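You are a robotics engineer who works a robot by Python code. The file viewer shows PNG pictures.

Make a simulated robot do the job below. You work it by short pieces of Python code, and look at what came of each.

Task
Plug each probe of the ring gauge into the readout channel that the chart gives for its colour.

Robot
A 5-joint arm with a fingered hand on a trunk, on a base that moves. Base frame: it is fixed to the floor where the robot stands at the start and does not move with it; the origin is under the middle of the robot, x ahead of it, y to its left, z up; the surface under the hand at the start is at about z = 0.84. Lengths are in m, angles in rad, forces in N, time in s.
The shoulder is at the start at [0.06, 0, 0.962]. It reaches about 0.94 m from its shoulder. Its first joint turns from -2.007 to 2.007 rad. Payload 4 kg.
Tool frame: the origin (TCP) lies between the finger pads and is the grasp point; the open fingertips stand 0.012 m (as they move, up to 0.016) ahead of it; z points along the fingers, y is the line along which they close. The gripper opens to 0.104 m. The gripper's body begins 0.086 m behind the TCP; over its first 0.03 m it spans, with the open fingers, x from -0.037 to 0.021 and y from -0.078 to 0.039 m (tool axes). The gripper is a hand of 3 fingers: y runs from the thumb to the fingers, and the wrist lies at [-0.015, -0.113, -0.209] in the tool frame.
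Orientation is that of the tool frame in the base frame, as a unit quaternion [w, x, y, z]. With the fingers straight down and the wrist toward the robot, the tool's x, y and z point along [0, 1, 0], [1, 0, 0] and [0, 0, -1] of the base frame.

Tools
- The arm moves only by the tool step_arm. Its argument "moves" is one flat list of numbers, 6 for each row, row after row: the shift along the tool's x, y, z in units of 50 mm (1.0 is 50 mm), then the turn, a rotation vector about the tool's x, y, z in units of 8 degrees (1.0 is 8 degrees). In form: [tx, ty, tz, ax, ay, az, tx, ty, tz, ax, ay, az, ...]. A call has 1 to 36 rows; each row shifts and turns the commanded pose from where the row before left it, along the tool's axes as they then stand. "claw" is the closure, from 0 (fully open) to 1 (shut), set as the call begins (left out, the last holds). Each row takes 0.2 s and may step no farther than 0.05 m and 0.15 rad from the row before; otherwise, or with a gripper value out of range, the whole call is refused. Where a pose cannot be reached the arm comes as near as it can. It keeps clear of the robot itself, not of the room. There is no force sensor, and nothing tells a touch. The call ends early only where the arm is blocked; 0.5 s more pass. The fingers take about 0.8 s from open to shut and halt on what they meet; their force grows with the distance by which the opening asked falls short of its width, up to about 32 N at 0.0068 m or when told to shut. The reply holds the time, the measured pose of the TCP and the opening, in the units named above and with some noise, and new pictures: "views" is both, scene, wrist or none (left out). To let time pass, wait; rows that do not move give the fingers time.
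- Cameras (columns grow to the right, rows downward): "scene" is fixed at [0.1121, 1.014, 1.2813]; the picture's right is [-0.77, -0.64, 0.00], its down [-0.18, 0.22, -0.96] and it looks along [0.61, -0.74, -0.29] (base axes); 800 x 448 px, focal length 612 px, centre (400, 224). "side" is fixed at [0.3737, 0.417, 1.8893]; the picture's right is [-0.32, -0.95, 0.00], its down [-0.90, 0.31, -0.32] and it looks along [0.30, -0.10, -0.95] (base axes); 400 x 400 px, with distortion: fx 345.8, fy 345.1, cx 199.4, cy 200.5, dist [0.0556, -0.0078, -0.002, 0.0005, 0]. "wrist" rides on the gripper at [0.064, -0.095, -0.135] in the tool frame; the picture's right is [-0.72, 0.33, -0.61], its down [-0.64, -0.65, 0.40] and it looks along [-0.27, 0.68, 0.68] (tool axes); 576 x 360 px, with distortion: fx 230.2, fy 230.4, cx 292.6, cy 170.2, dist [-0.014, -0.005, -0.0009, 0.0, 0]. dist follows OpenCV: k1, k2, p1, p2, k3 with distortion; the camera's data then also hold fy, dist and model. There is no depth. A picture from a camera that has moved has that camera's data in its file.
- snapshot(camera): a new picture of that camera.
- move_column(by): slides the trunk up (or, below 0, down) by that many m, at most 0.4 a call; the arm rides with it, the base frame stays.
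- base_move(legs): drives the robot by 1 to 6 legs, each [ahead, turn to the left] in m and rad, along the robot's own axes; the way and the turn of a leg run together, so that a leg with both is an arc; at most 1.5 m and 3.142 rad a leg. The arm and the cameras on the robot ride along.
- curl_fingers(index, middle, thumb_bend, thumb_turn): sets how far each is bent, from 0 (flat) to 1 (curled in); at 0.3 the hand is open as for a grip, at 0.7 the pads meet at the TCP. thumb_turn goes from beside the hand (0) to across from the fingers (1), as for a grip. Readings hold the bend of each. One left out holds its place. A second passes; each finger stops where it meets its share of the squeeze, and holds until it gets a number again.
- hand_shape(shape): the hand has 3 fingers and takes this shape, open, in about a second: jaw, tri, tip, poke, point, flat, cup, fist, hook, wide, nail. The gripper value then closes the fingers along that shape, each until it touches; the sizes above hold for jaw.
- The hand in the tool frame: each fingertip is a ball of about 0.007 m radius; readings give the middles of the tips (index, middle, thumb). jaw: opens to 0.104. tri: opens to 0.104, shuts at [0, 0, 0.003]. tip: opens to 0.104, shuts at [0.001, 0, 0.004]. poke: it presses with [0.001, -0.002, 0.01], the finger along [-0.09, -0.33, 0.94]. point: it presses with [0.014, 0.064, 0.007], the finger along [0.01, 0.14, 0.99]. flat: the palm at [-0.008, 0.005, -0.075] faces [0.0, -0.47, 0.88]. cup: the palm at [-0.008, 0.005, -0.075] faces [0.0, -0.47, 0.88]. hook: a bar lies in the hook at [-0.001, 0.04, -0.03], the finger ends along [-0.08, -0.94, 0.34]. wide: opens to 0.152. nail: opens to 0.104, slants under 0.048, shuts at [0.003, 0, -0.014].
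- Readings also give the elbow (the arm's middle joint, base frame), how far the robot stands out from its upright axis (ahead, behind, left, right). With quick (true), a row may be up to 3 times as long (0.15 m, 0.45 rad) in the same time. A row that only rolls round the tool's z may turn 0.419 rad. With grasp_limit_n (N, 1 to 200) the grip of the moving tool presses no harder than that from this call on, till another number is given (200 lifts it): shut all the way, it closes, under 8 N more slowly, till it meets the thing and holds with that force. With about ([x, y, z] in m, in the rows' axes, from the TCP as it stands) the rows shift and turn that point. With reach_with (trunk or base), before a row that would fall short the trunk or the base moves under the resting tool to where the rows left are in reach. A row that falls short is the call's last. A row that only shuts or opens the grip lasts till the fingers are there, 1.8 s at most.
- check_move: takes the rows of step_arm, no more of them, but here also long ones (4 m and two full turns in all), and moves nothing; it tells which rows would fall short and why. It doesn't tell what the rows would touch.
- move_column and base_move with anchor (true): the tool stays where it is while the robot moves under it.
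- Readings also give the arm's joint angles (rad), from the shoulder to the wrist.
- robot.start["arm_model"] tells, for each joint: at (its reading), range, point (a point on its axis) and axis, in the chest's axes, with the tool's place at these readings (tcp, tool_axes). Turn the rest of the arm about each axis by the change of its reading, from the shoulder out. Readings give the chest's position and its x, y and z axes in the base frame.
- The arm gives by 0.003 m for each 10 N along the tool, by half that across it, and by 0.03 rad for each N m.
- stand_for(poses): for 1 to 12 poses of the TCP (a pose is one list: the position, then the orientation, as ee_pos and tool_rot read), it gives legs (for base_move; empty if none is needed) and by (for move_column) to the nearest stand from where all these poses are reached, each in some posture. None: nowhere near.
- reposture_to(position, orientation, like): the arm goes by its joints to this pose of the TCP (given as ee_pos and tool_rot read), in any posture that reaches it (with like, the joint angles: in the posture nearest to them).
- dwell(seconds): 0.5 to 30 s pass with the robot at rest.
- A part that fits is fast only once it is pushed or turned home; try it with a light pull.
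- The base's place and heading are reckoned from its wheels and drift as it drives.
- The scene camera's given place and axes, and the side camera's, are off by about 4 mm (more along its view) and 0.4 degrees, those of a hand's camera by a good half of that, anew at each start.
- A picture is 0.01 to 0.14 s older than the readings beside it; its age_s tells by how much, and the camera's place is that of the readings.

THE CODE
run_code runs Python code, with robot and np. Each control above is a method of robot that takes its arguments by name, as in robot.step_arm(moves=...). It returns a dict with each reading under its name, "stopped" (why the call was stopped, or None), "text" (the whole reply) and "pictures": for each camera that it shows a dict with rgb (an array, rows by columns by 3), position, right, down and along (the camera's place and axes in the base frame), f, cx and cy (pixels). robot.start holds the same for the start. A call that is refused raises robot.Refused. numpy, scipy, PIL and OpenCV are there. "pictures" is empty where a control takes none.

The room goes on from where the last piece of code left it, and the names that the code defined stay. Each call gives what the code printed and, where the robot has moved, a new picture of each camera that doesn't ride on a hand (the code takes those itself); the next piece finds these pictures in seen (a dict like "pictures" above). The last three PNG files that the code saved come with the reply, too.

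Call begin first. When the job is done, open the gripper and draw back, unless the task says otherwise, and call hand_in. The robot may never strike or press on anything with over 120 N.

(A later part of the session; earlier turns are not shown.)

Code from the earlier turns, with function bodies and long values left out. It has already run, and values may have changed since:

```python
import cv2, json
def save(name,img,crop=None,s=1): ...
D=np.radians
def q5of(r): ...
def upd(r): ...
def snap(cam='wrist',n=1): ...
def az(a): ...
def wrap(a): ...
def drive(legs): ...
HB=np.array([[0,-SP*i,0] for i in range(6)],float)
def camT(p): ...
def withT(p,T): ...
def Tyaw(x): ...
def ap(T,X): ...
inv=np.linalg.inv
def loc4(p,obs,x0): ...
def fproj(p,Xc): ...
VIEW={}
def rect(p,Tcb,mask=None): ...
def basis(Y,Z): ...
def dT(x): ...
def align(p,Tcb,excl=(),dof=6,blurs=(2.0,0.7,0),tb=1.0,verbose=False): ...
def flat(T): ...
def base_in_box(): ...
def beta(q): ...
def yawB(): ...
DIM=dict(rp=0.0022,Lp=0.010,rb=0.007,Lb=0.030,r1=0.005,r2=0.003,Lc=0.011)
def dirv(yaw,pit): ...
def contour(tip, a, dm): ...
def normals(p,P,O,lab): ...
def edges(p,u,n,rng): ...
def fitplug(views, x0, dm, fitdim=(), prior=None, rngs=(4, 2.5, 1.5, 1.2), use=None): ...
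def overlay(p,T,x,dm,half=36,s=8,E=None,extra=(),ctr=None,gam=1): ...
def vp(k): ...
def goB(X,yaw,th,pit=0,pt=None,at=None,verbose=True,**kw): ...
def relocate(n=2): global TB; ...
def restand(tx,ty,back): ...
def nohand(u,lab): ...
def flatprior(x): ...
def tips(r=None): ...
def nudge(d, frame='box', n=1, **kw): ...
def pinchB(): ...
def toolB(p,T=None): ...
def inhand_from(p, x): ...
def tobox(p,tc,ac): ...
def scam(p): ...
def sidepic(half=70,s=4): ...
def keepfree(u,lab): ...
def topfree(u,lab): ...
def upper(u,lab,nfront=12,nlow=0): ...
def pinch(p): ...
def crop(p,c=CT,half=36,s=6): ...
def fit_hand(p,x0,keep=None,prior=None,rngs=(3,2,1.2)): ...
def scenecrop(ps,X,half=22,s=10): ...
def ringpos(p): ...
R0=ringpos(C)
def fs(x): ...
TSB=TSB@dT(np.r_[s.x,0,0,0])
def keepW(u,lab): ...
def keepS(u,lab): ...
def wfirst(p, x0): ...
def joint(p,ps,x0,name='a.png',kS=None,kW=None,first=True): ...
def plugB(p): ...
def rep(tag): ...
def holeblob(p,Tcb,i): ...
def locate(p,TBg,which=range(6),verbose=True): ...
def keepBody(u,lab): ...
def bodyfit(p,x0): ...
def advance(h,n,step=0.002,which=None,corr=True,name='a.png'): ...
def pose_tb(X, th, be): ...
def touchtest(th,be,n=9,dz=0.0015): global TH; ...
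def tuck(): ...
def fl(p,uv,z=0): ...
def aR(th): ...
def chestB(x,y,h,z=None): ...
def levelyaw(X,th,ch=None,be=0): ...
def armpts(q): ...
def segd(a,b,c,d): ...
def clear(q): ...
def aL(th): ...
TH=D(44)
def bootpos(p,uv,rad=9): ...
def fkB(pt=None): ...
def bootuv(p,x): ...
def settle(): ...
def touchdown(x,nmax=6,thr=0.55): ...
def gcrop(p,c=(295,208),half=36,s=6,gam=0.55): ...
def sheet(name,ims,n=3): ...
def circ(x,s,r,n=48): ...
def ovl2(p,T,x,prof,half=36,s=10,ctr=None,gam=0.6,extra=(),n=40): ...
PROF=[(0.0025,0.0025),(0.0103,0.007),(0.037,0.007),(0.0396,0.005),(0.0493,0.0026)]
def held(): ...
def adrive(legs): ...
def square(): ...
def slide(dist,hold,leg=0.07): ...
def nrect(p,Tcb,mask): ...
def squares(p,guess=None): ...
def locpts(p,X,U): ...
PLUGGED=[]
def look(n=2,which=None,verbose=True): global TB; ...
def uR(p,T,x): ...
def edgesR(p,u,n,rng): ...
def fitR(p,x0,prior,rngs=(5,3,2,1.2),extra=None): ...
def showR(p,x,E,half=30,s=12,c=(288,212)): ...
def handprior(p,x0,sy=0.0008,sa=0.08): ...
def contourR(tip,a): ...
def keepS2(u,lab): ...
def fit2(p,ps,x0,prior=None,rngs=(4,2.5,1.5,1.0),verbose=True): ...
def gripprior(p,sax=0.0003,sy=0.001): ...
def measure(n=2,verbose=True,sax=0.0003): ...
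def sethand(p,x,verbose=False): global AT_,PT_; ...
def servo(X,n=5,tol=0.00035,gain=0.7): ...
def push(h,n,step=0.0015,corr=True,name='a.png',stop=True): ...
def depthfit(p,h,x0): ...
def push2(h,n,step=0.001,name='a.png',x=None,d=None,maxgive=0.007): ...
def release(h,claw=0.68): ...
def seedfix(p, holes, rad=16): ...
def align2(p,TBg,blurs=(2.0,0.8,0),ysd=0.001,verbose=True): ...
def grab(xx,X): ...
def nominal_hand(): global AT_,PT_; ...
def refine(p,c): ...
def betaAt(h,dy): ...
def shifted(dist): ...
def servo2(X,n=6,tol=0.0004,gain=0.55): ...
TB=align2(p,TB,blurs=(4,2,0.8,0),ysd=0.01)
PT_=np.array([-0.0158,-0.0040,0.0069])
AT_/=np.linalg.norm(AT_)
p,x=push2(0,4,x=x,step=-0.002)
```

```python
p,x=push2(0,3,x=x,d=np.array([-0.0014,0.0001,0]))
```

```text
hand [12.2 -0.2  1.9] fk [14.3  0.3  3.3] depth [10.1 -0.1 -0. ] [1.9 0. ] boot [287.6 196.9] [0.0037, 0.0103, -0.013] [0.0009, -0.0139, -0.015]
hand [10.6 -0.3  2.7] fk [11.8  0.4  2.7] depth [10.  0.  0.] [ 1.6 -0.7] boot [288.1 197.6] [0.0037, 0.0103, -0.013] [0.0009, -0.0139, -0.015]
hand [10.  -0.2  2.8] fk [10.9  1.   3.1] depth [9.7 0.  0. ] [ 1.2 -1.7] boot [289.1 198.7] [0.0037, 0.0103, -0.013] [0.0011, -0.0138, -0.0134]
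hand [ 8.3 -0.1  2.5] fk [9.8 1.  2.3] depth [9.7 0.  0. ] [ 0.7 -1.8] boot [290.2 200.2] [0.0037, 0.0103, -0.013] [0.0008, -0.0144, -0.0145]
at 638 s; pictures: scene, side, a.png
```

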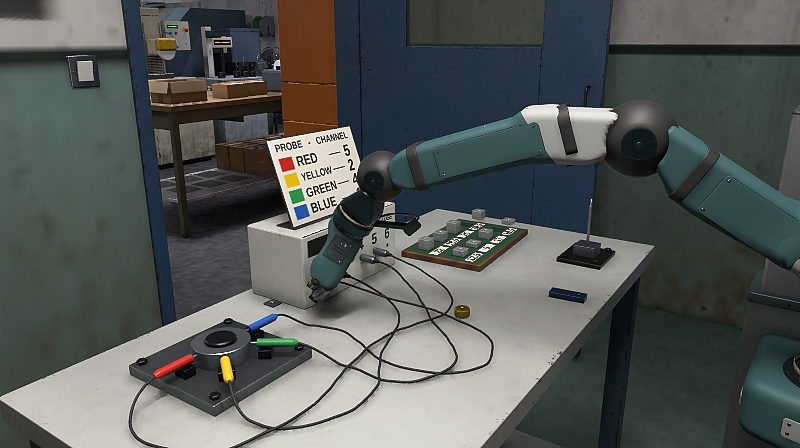

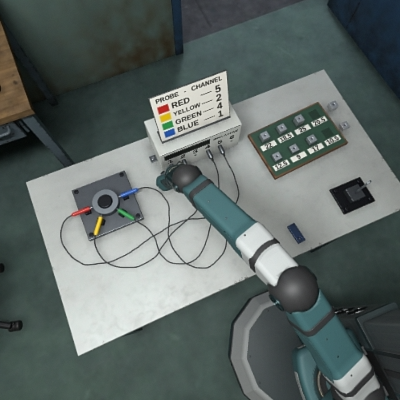

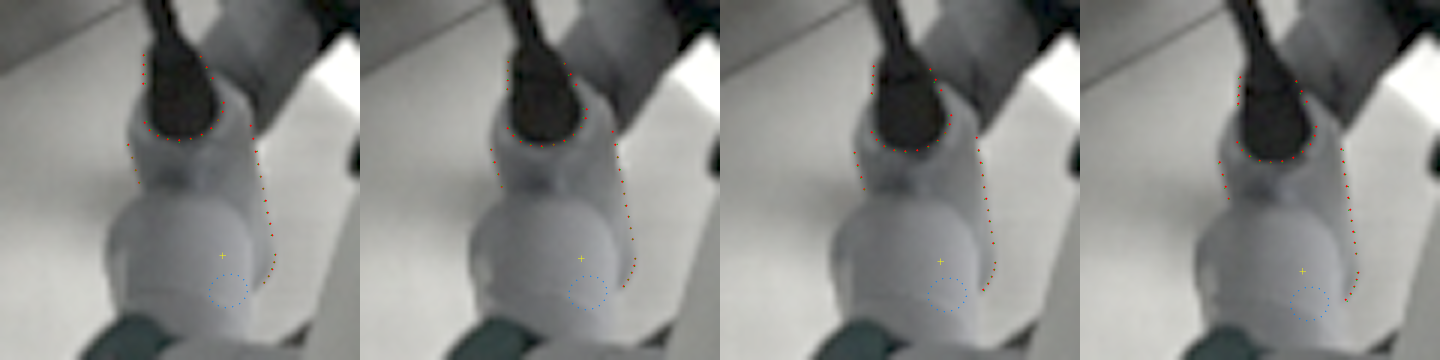

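```python
p,x=push2(0,4,x=x,d=np.array([0.002,0.0001,0]),maxgive=0.004)
for i in range(2):
    d=np.array([0.001,np.clip(0.5*0.027*x[3],-0.0005,0.0005),np.clip(0.35*0.027*x[4],-0.0006,0.0006)])
    p,x=push2(0,1,x=x,d=d,maxgive=0.004)
```

```text
hand [ 8.4 -0.1  2.5] fk [10.   1.   2.3] depth [9.7 0.  0. ] [ 0.8 -1.9] boot [290.2 200.2] [0.0037, 0.0103, -0.013] [0.0008, -0.0144, -0.0145]
hand [10.1  1.   2.1] fk [10.4  1.1  2.9] depth [ 9.4 -0.1 -0.1] [-0.2 -3. ] boot [290.3 199.3] [0.0022, 0.0098, -0.0132] [0.0011, -0.0139, -0.0143]
hand [10.1  1.3  2.4] fk [10.2  1.2  1.4] depth [ 9.4 -0.1 -0. ] [-0.7 -3.3] boot [290.2 199.3] [0.0022, 0.0098, -0.0132] [0.0011, -0.0139, -0.0143]
hand [10.5  2.4  2.8] fk [12.7  3.9  3.5] depth [ 9.7 -0.1 -0. ] [-3.1 -1.9] boot [289.6 197.6] [0.0029, 0.008, -0.0138] [0.0029, -0.0148, -0.015]
hand [14.7  0.5  4.1] fk [14.1  1.8  3.6] depth [ 9.3 -0.2 -0.1] [ 1.9 -3.7] boot [286.6 194.5] [0.0081, 0.0091, -0.0138] [0.0035, -0.0144, -0.0153]
stop
hand [14.7  0.5  4.1] fk [14.1  1.8  3.6] depth [ 9.3 -0.1 -0.1] [ 1.9 -3.6] boot [286.6 194.6] [0.0081, 0.0091, -0.0138] [0.0035, -0.0144, -0.0153]
stop
hand [14.7  0.5  4.1] fk [14.   1.8  3.6] depth [ 9.3 -0.2 -0.1] [ 1.9 -3.6] boot [286.6 194.5] [0.0081, 0.0091, -0.0138] [0.0035, -0.0144, -0.0153]
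stop
at 642 s; pictures: scene, side, a.png
```

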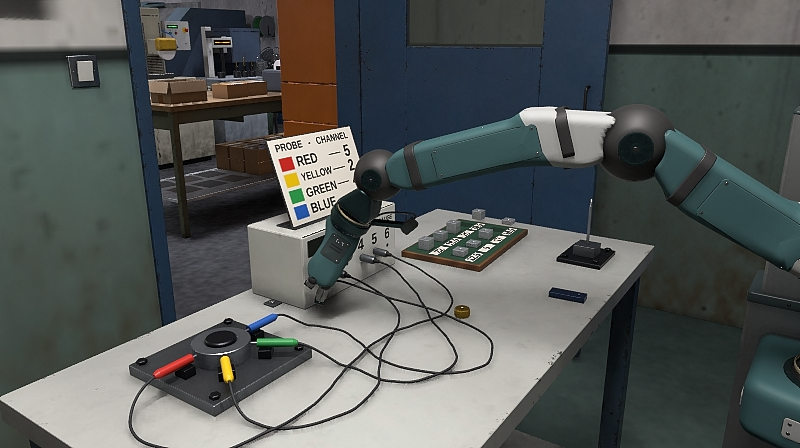

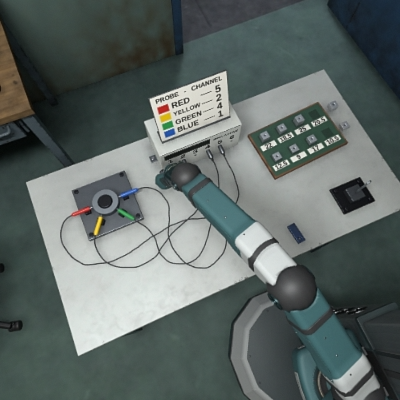

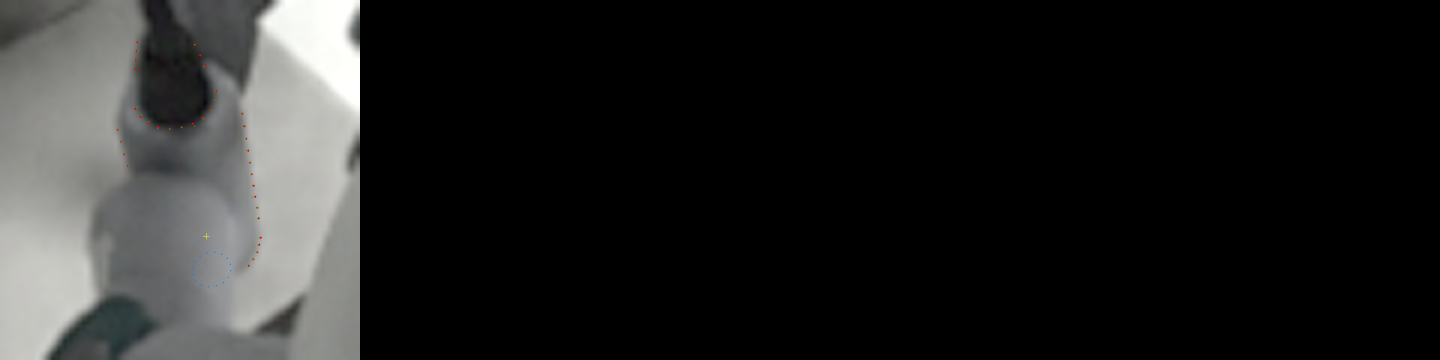

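```python
for i in range(4):
    if abs(x[4])<D(1.3) and abs(x[3])<D(1.5): break
    d=np.array([-0.0002,np.clip(0.4*0.027*x[3],-0.0004,0.0004),np.clip(0.45*0.027*x[4],-0.0007,0.0007)])
    p,x=push2(0,1,x=x,d=d,maxgive=0.008)
```

```text
hand [14.7  0.5  4.1] fk [14.   1.8  3.6] depth [ 9.4 -0.2 -0.1] [ 1.8 -3.5] boot [286.6 194.5] [0.0081, 0.0091, -0.0138] [0.0035, -0.0144, -0.0153]
hand [14.7  0.1  4.3] fk [15.   0.2  4.8] depth [ 9.3 -0.1 -0. ] [ 2.7 -3.7] boot [286.2 194.5] [0.0103, 0.0078, -0.0142] [0.0035, -0.0144, -0.0153]
hand [14.7  0.1  4.3] fk [14.9  0.2  4.8] depth [ 9.3 -0.1 -0. ] [ 2.7 -3.6] boot [286.2 194.6] [0.0103, 0.0078, -0.0142] [0.0035, -0.0144, -0.0153]
hand [13.9  2.4  2.8] fk [14.6  2.8  4.2] depth [ 6.4 -0.  -0. ] [ 3.5 -9.6] boot [287.2 193.6] [0.0068, 0.0087, -0.013] [0.0061, -0.0137, -0.0153]
stop
hand [14.   2.4  2.8] fk [14.6  2.8  4.2] depth [ 6.4 -0.  -0. ] [ 3.7 -9.9] boot [287.2 193.6] [0.0068, 0.0087, -0.013] [0.0061, -0.0137, -0.0153]
stop
hand [14.   2.4  2.8] fk [14.6  2.8  4.2] depth [ 6.3 -0.  -0. ] [ 3.7 -9.8] boot [287.1 193.6] [0.0068, 0.0087, -0.013] [0.0061, -0.0137, -0.0153]
stop
at 644 s; pictures: scene, side, a.png
```

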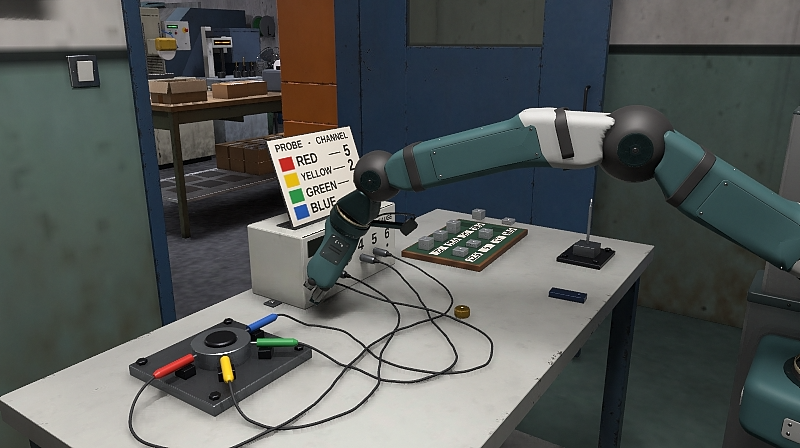

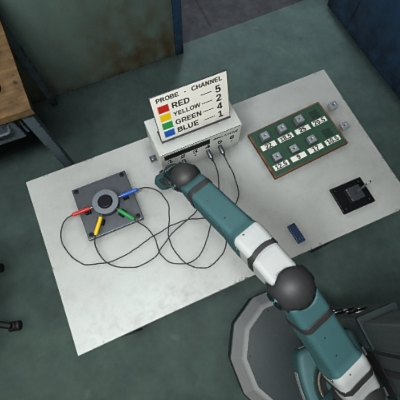

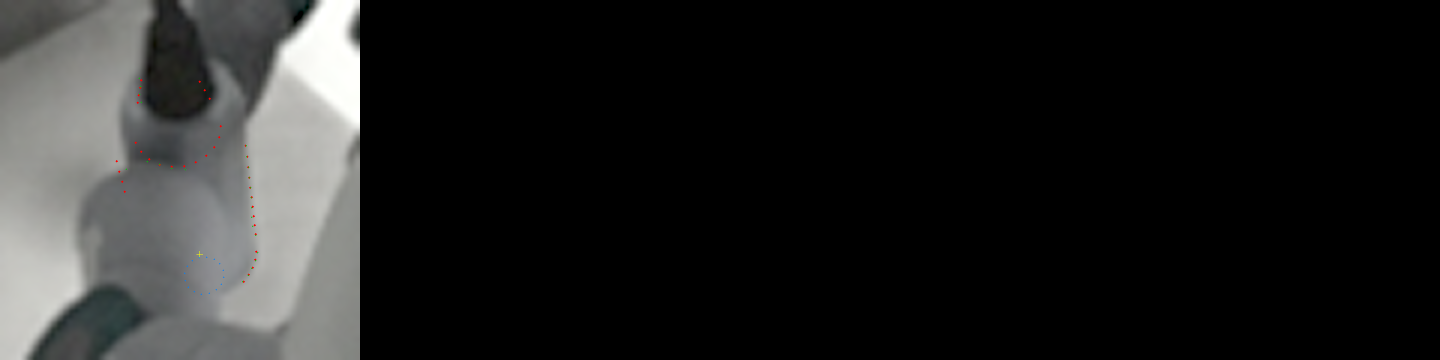

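```python
p=look(3);ims=[]
for y0,p0 in ((0,0),(-3,0),(-2,2)):
    x,im=depthfit(p,0,np.r_[HB[0]+[0.010,0,0],D(y0),D(p0)]);print(np.round(x[:3]*1e3,1),np.round(np.degrees(x[3:]),1));ims.append(cv2.resize(im,None,fx=.66,fy=.66))
save('a.png',np.hstack(ims))
```

```text
align mm [-0.01  0.    0.  ] yaw 0.0001 sg 9.4 n 1593
[10.1 -0.2 -0.1] [-2.7  0.1]
[10.1 -0.1 -0.1] [-2.7  0.2]
[10.1 -0.2 -0.1] [-2.6  0.1]
at 644 s; pictures: a.png
```

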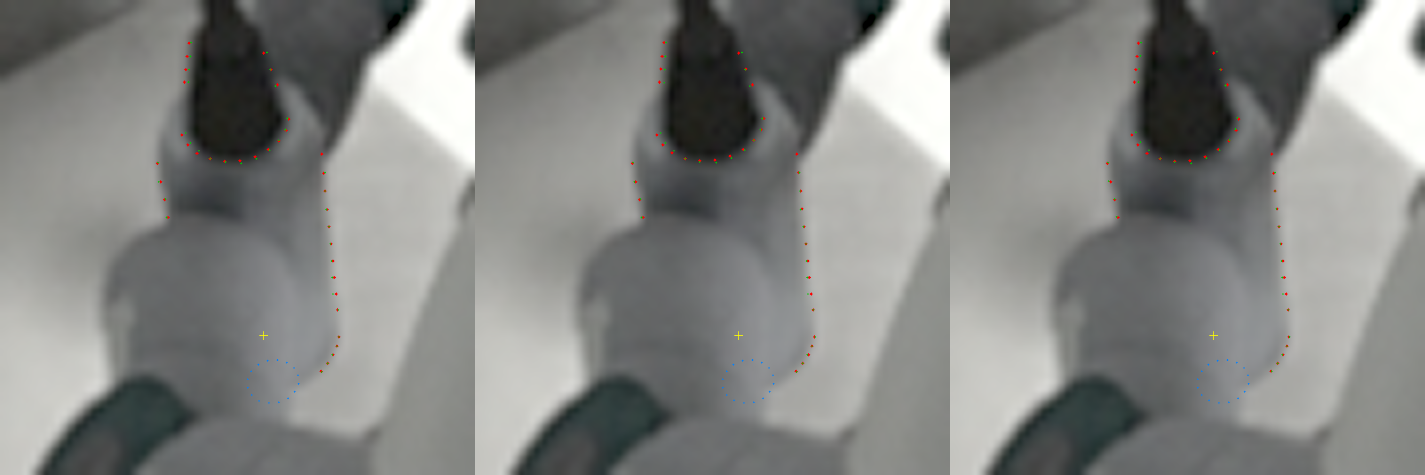

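```python
nudge([-0.0015,-0.0003,0],pt=PT_,at=AT_)
im=release(0,claw=0.70);PLUGGED=sorted(set(PLUGGED))
goB([-0.075,0.03,0.08],D(5),TH,step=0.015,astep=0.06);settle()
p=snap(n=3);TB=align2(p,TB,blurs=(4,2,0.8,0),ysd=0.01);VIEW['F1']=[p,inv(camT(p))@TB]
goB([-0.075,0.03,0.07],D(42),TH,pit=D(-15),step=0.015,astep=0.06);settle()
p=snap(n=4);ps=snap('scene',4);TB=align2(p,TB,blurs=(4,2,0.8,0),ysd=0.01);VIEW['F2']=[p,inv(camT(p))@TB]
def seats(views,ps):
    for k in (0,1,3,4):
        x0=np.r_[HB[k]+[0.0098,0,0],0,0]
        kp=lambda u,lab:(lab!=0)&(lab!=3)
        kw=lambda u,lab:nohand(u,lab)&(lab!=0)&(u[:,0]>4)&(u[:,1]>4)&(u[:,1]<355)
        xx,sd,e,E=fitplug([(*VIEW[v],kw) for v in views]+([(ps,TSB,kp)] if ps else []),x0,DIM,rngs=(2.5,1.5,1.2))
        print(k+1,'tip',np.round((xx[:3]-HB[k])*1e3,1),'deg',np.round(np.degrees(xx[3:]),1),'sd',np.round(sd[:3]*1e3,2),round(e,2))
seats(['F1','F2'],ps)
save('a.png',np.hstack([ovl2(*VIEW['F2'],np.r_[HB[k]+[0.0098,0,0],0,0],PROF[1:],half=36,s=5,n=12) for k in (0,1,3,4)]))
save('b.png',cv2.resize(p['rgb'],None,fx=2.5,fy=2.5,interpolation=cv2.INTER_CUBIC))
```

```text
[[0.0022, 0.0232, -0.0139], [-0.0084, -0.0041, -0.0484], [0.0024, -0.0236, -0.0152]]
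off -0.0026157778258383405 [-0.      0.5768  0.8169]
at [-0.0757  0.0288  0.0815] beta 37.1 q [ 1.208  0.623  1.21   0.702 -1.812]
align mm [-1.45  0.8   1.04] yaw -0.0022 sg 6.2 n 3250
at [-0.0745  0.0307  0.0697] beta 53.2 q [ 1.204  0.726  1.023  1.03  -2.567]
align mm [ 3.29 -2.09  1.98] yaw -0.0037 sg 7.1 n 2485
1 tip [ 9.4 -0.5  0.2] deg [-0.5 -0.8] sd [0.15 0.15 0.32] 0.12
2 tip [ 9.4 -0.3  0.5] deg [0.  3.8] sd [0.18 0.13 0.44] 0.16
4 tip [10.4 -2.4 -4.6] deg [ -4.3 -10.1] sd [0.21 0.28 0.61] 0.27
5 tip [ 9.3 -0.2  0.6] deg [-0.8  1.7] sd [0.26 0.35 0.52] 0.15
at 655 s; pictures: scene, side, a.png, b.png
```

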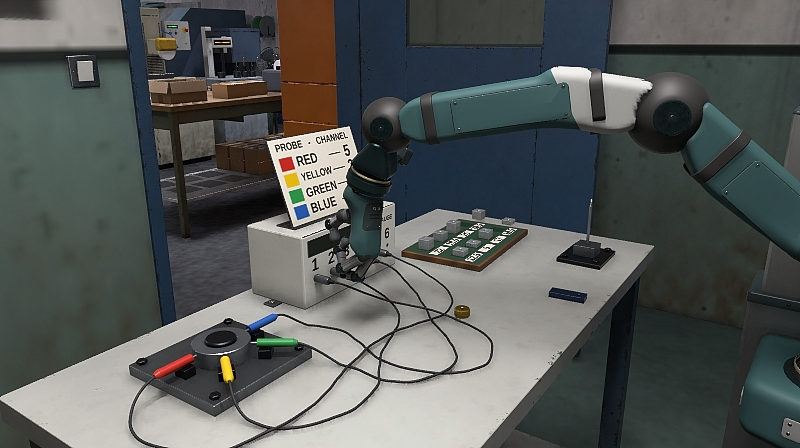

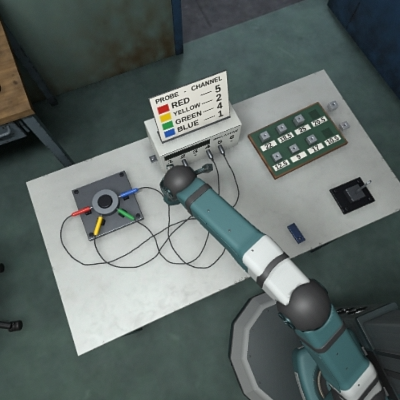

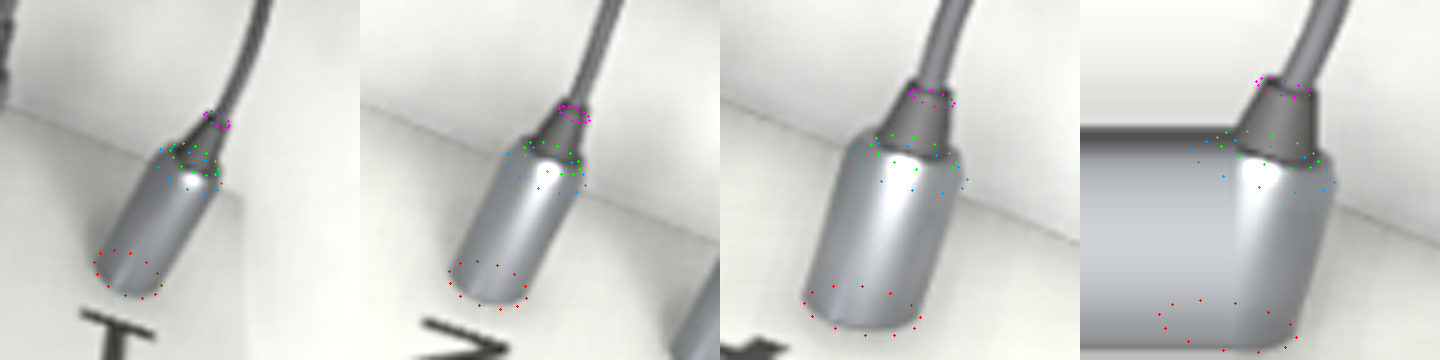

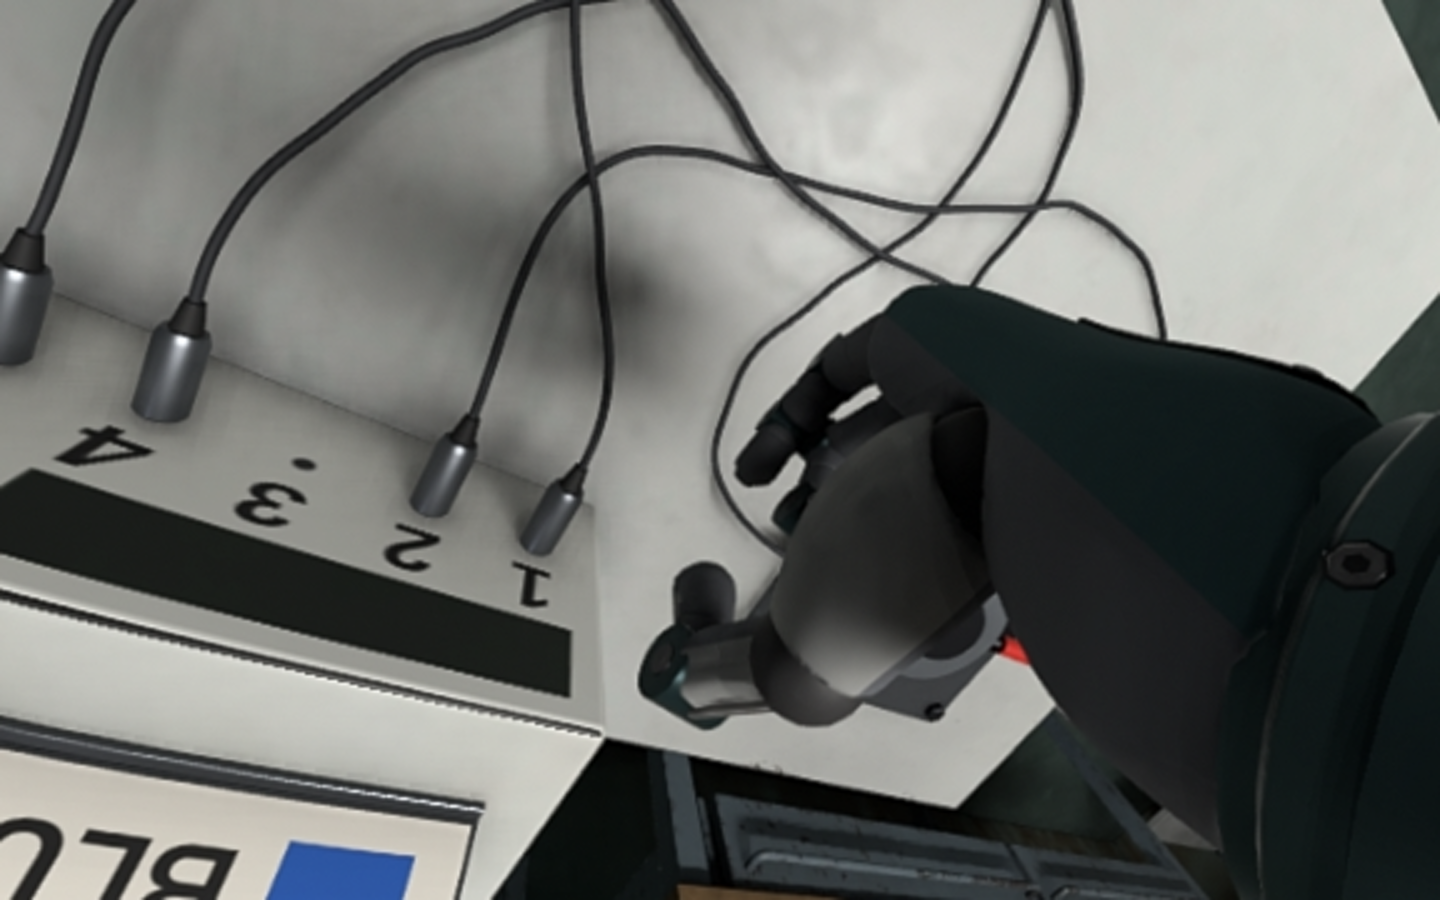

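```python
goB([-0.12,-0.04,0.11],D(10),TH,step=0.015,astep=0.06);settle()
p=snap(n=3);TB=align2(p,TB,blurs=(4,2,0.8,0),ysd=0.01);VIEW['F3']=[p,inv(camT(p))@TB]
goB([-0.24,-0.20,0.22],D(-10),TH,step=0.02,astep=0.08)
upd(robot.step_arm(moves=[0]*6,claw=0.0,grasp_limit_n=200));r=upd(robot.dwell(seconds=6));print(r['gripper_width'],clear(q5of(r)))
ps=snap('scene',4);pside=snap('side',3)
seats(['F1','F2','F3'],ps)
R1=ringpos(ps)[0];print('ring moved',np.linalg.norm(R1-R0[0]))
first=robot.start['pictures']
save('a.png',np.vstack([cv2.resize(first['scene']['rgb'][120:448,100:680],None,fx=2,fy=2,interpolation=cv2.INTER_CUBIC),cv2.resize(ps['rgb'][120:448,100:680],None,fx=2,fy=2,interpolation=cv2.INTER_CUBIC)]))
save('b.png',np.hstack([cv2.resize(first['side']['rgb'],None,fx=2,fy=2,interpolation=cv2.INTER_CUBIC),cv2.resize(pside['rgb'],None,fx=2,fy=2,interpolation=cv2.INTER_CUBIC)]))
save('c.png',cv2.resize(ps['rgb'][225:305,300:420],None,fx=10,fy=10,interpolation=cv2.INTER_CUBIC))
```

```text
at [-0.119  -0.0402  0.1091] beta 43.5 q [ 1.288  0.415  1.45   0.686 -2.014]
align mm [-2.32  1.04 -1.25] yaw 0.0015 sg 8.8 n 5387
at [-0.2404 -0.1998  0.2197] beta 39.7 q [ 1.538 -0.021  1.702  0.864 -1.89 ]
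0.0973 {'rod': np.float64(0.419), 'rodcam': np.float64(0.361), 'cam': array([-0.375, -0.222,  0.313]), 'wrist': array([-0.359, -0.169,  0.408])}
1 tip [ 9.4 -0.4  0.2] deg [-0.4 -0.7] sd [0.15 0.14 0.31] 0.14
2 tip [ 9.4 -0.3  0.2] deg [0. 3.] sd [0.15 0.11 0.31] 0.11
4 tip [ 9.3 -0.4 -0.2] deg [0.8 1.2] sd [0.14 0.16 0.33] 0.16
5 tip [ 9.2 -0.3  0.4] deg [-1.4  0.8] sd [0.16 0.2  0.34] 0.17
ring moved 0.028631590025456826
at 677 s; pictures: scene, side, a.png, b.png, c.png
```

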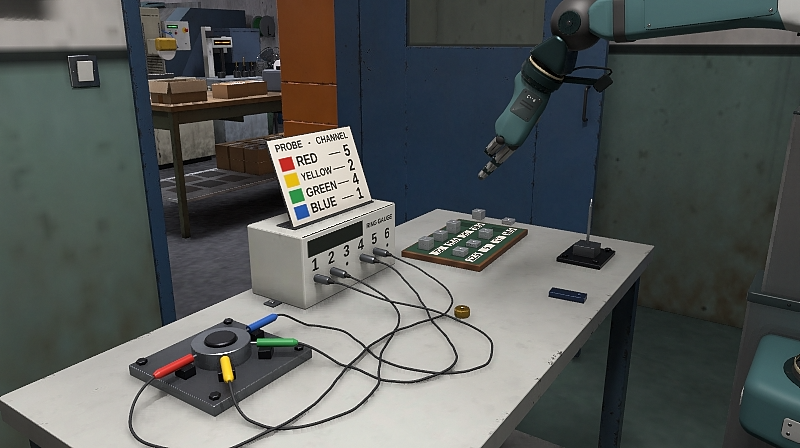

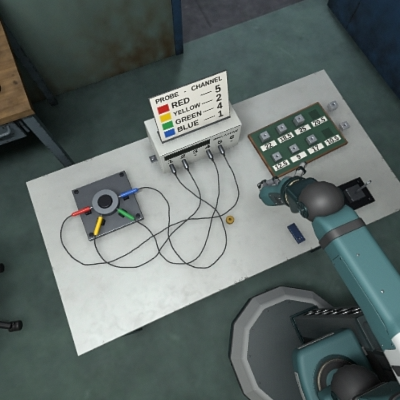

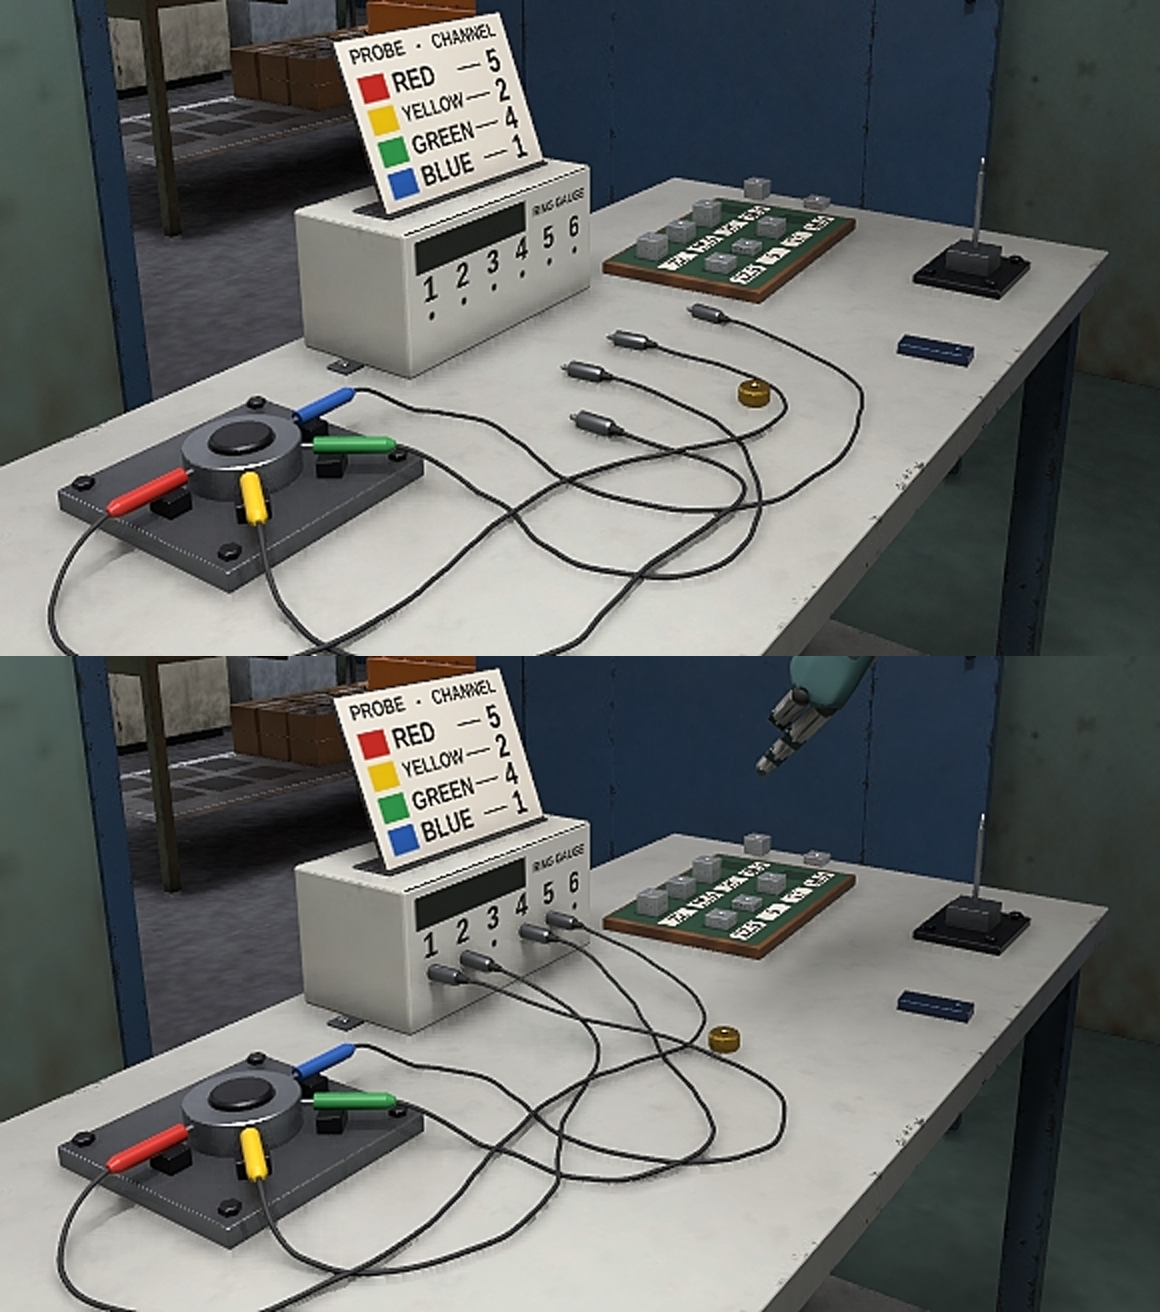

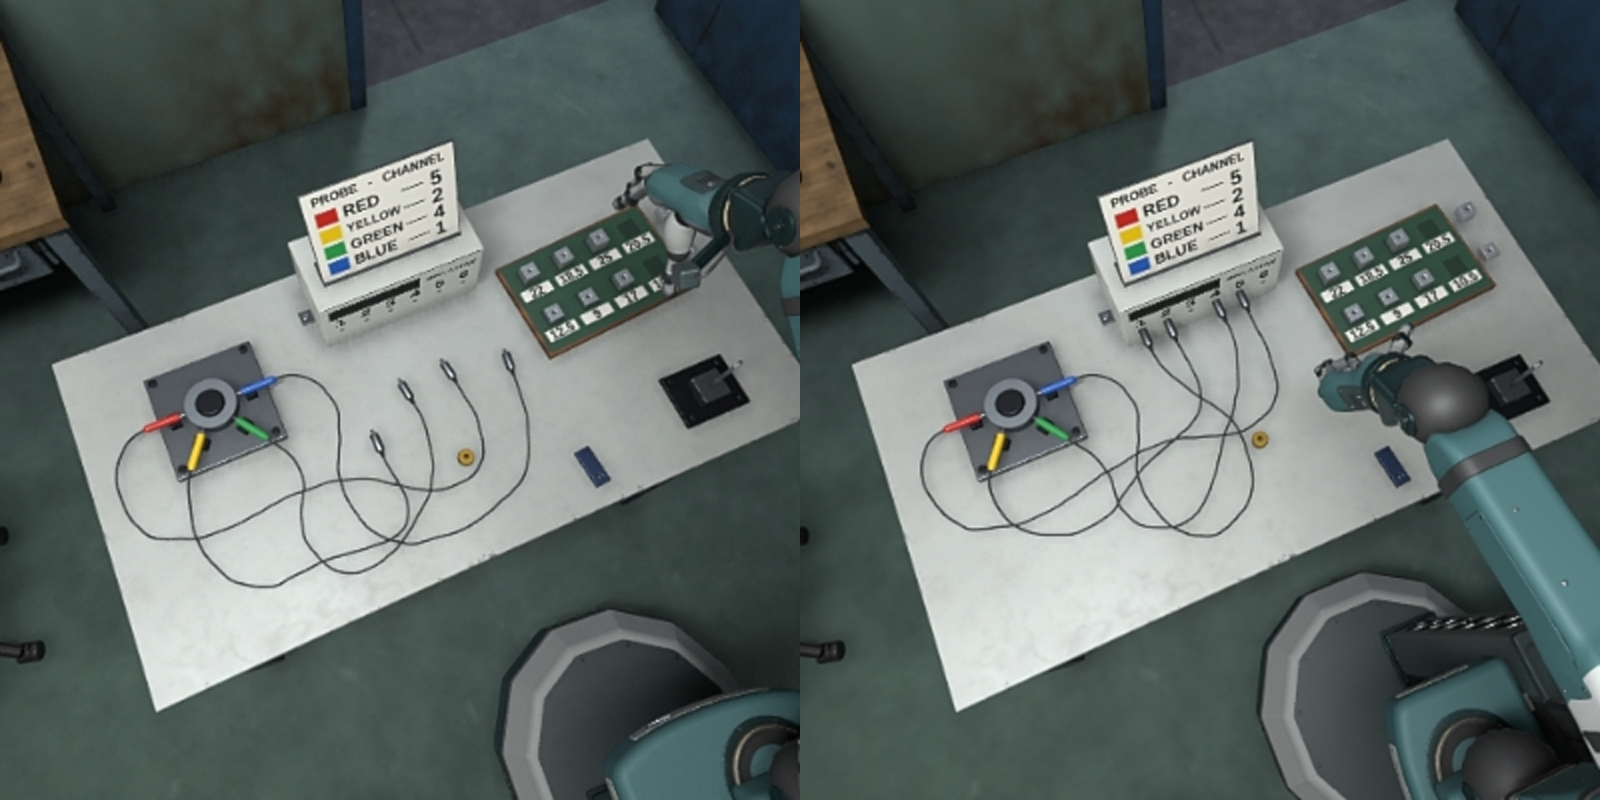

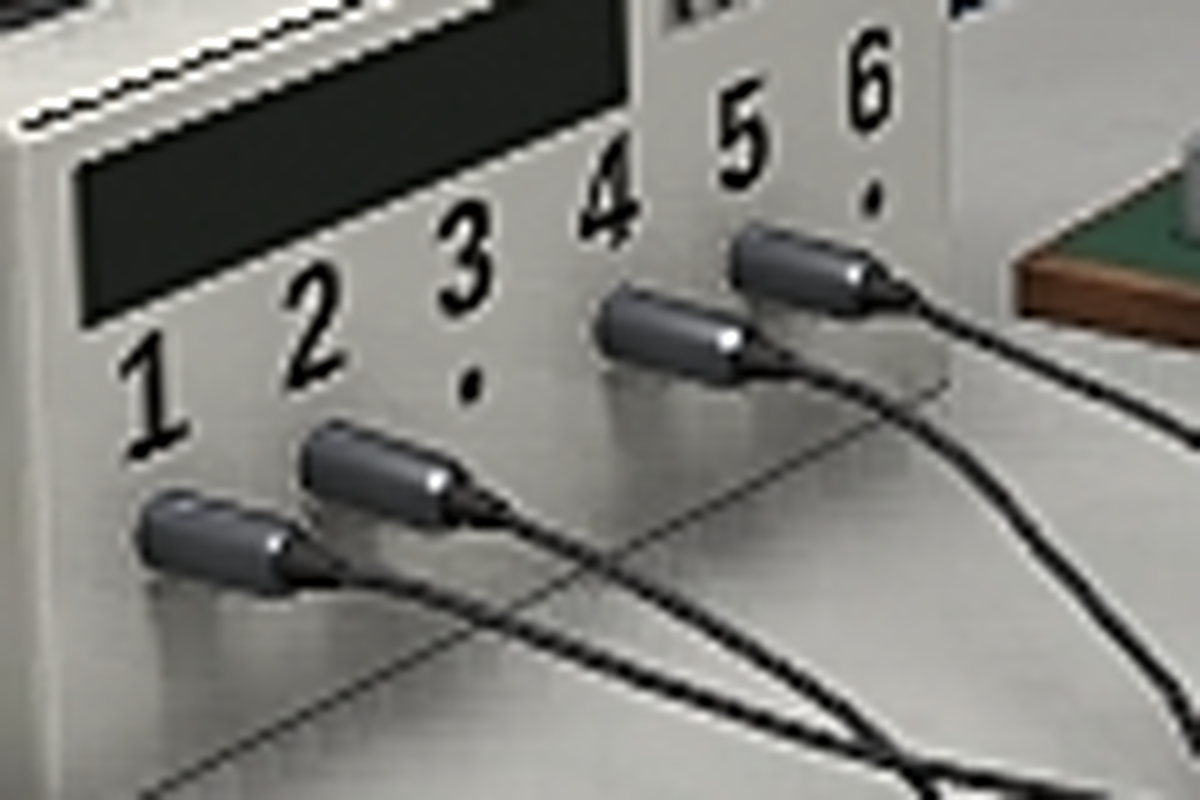

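Request:
hand_in()

```text
Handed in.
```

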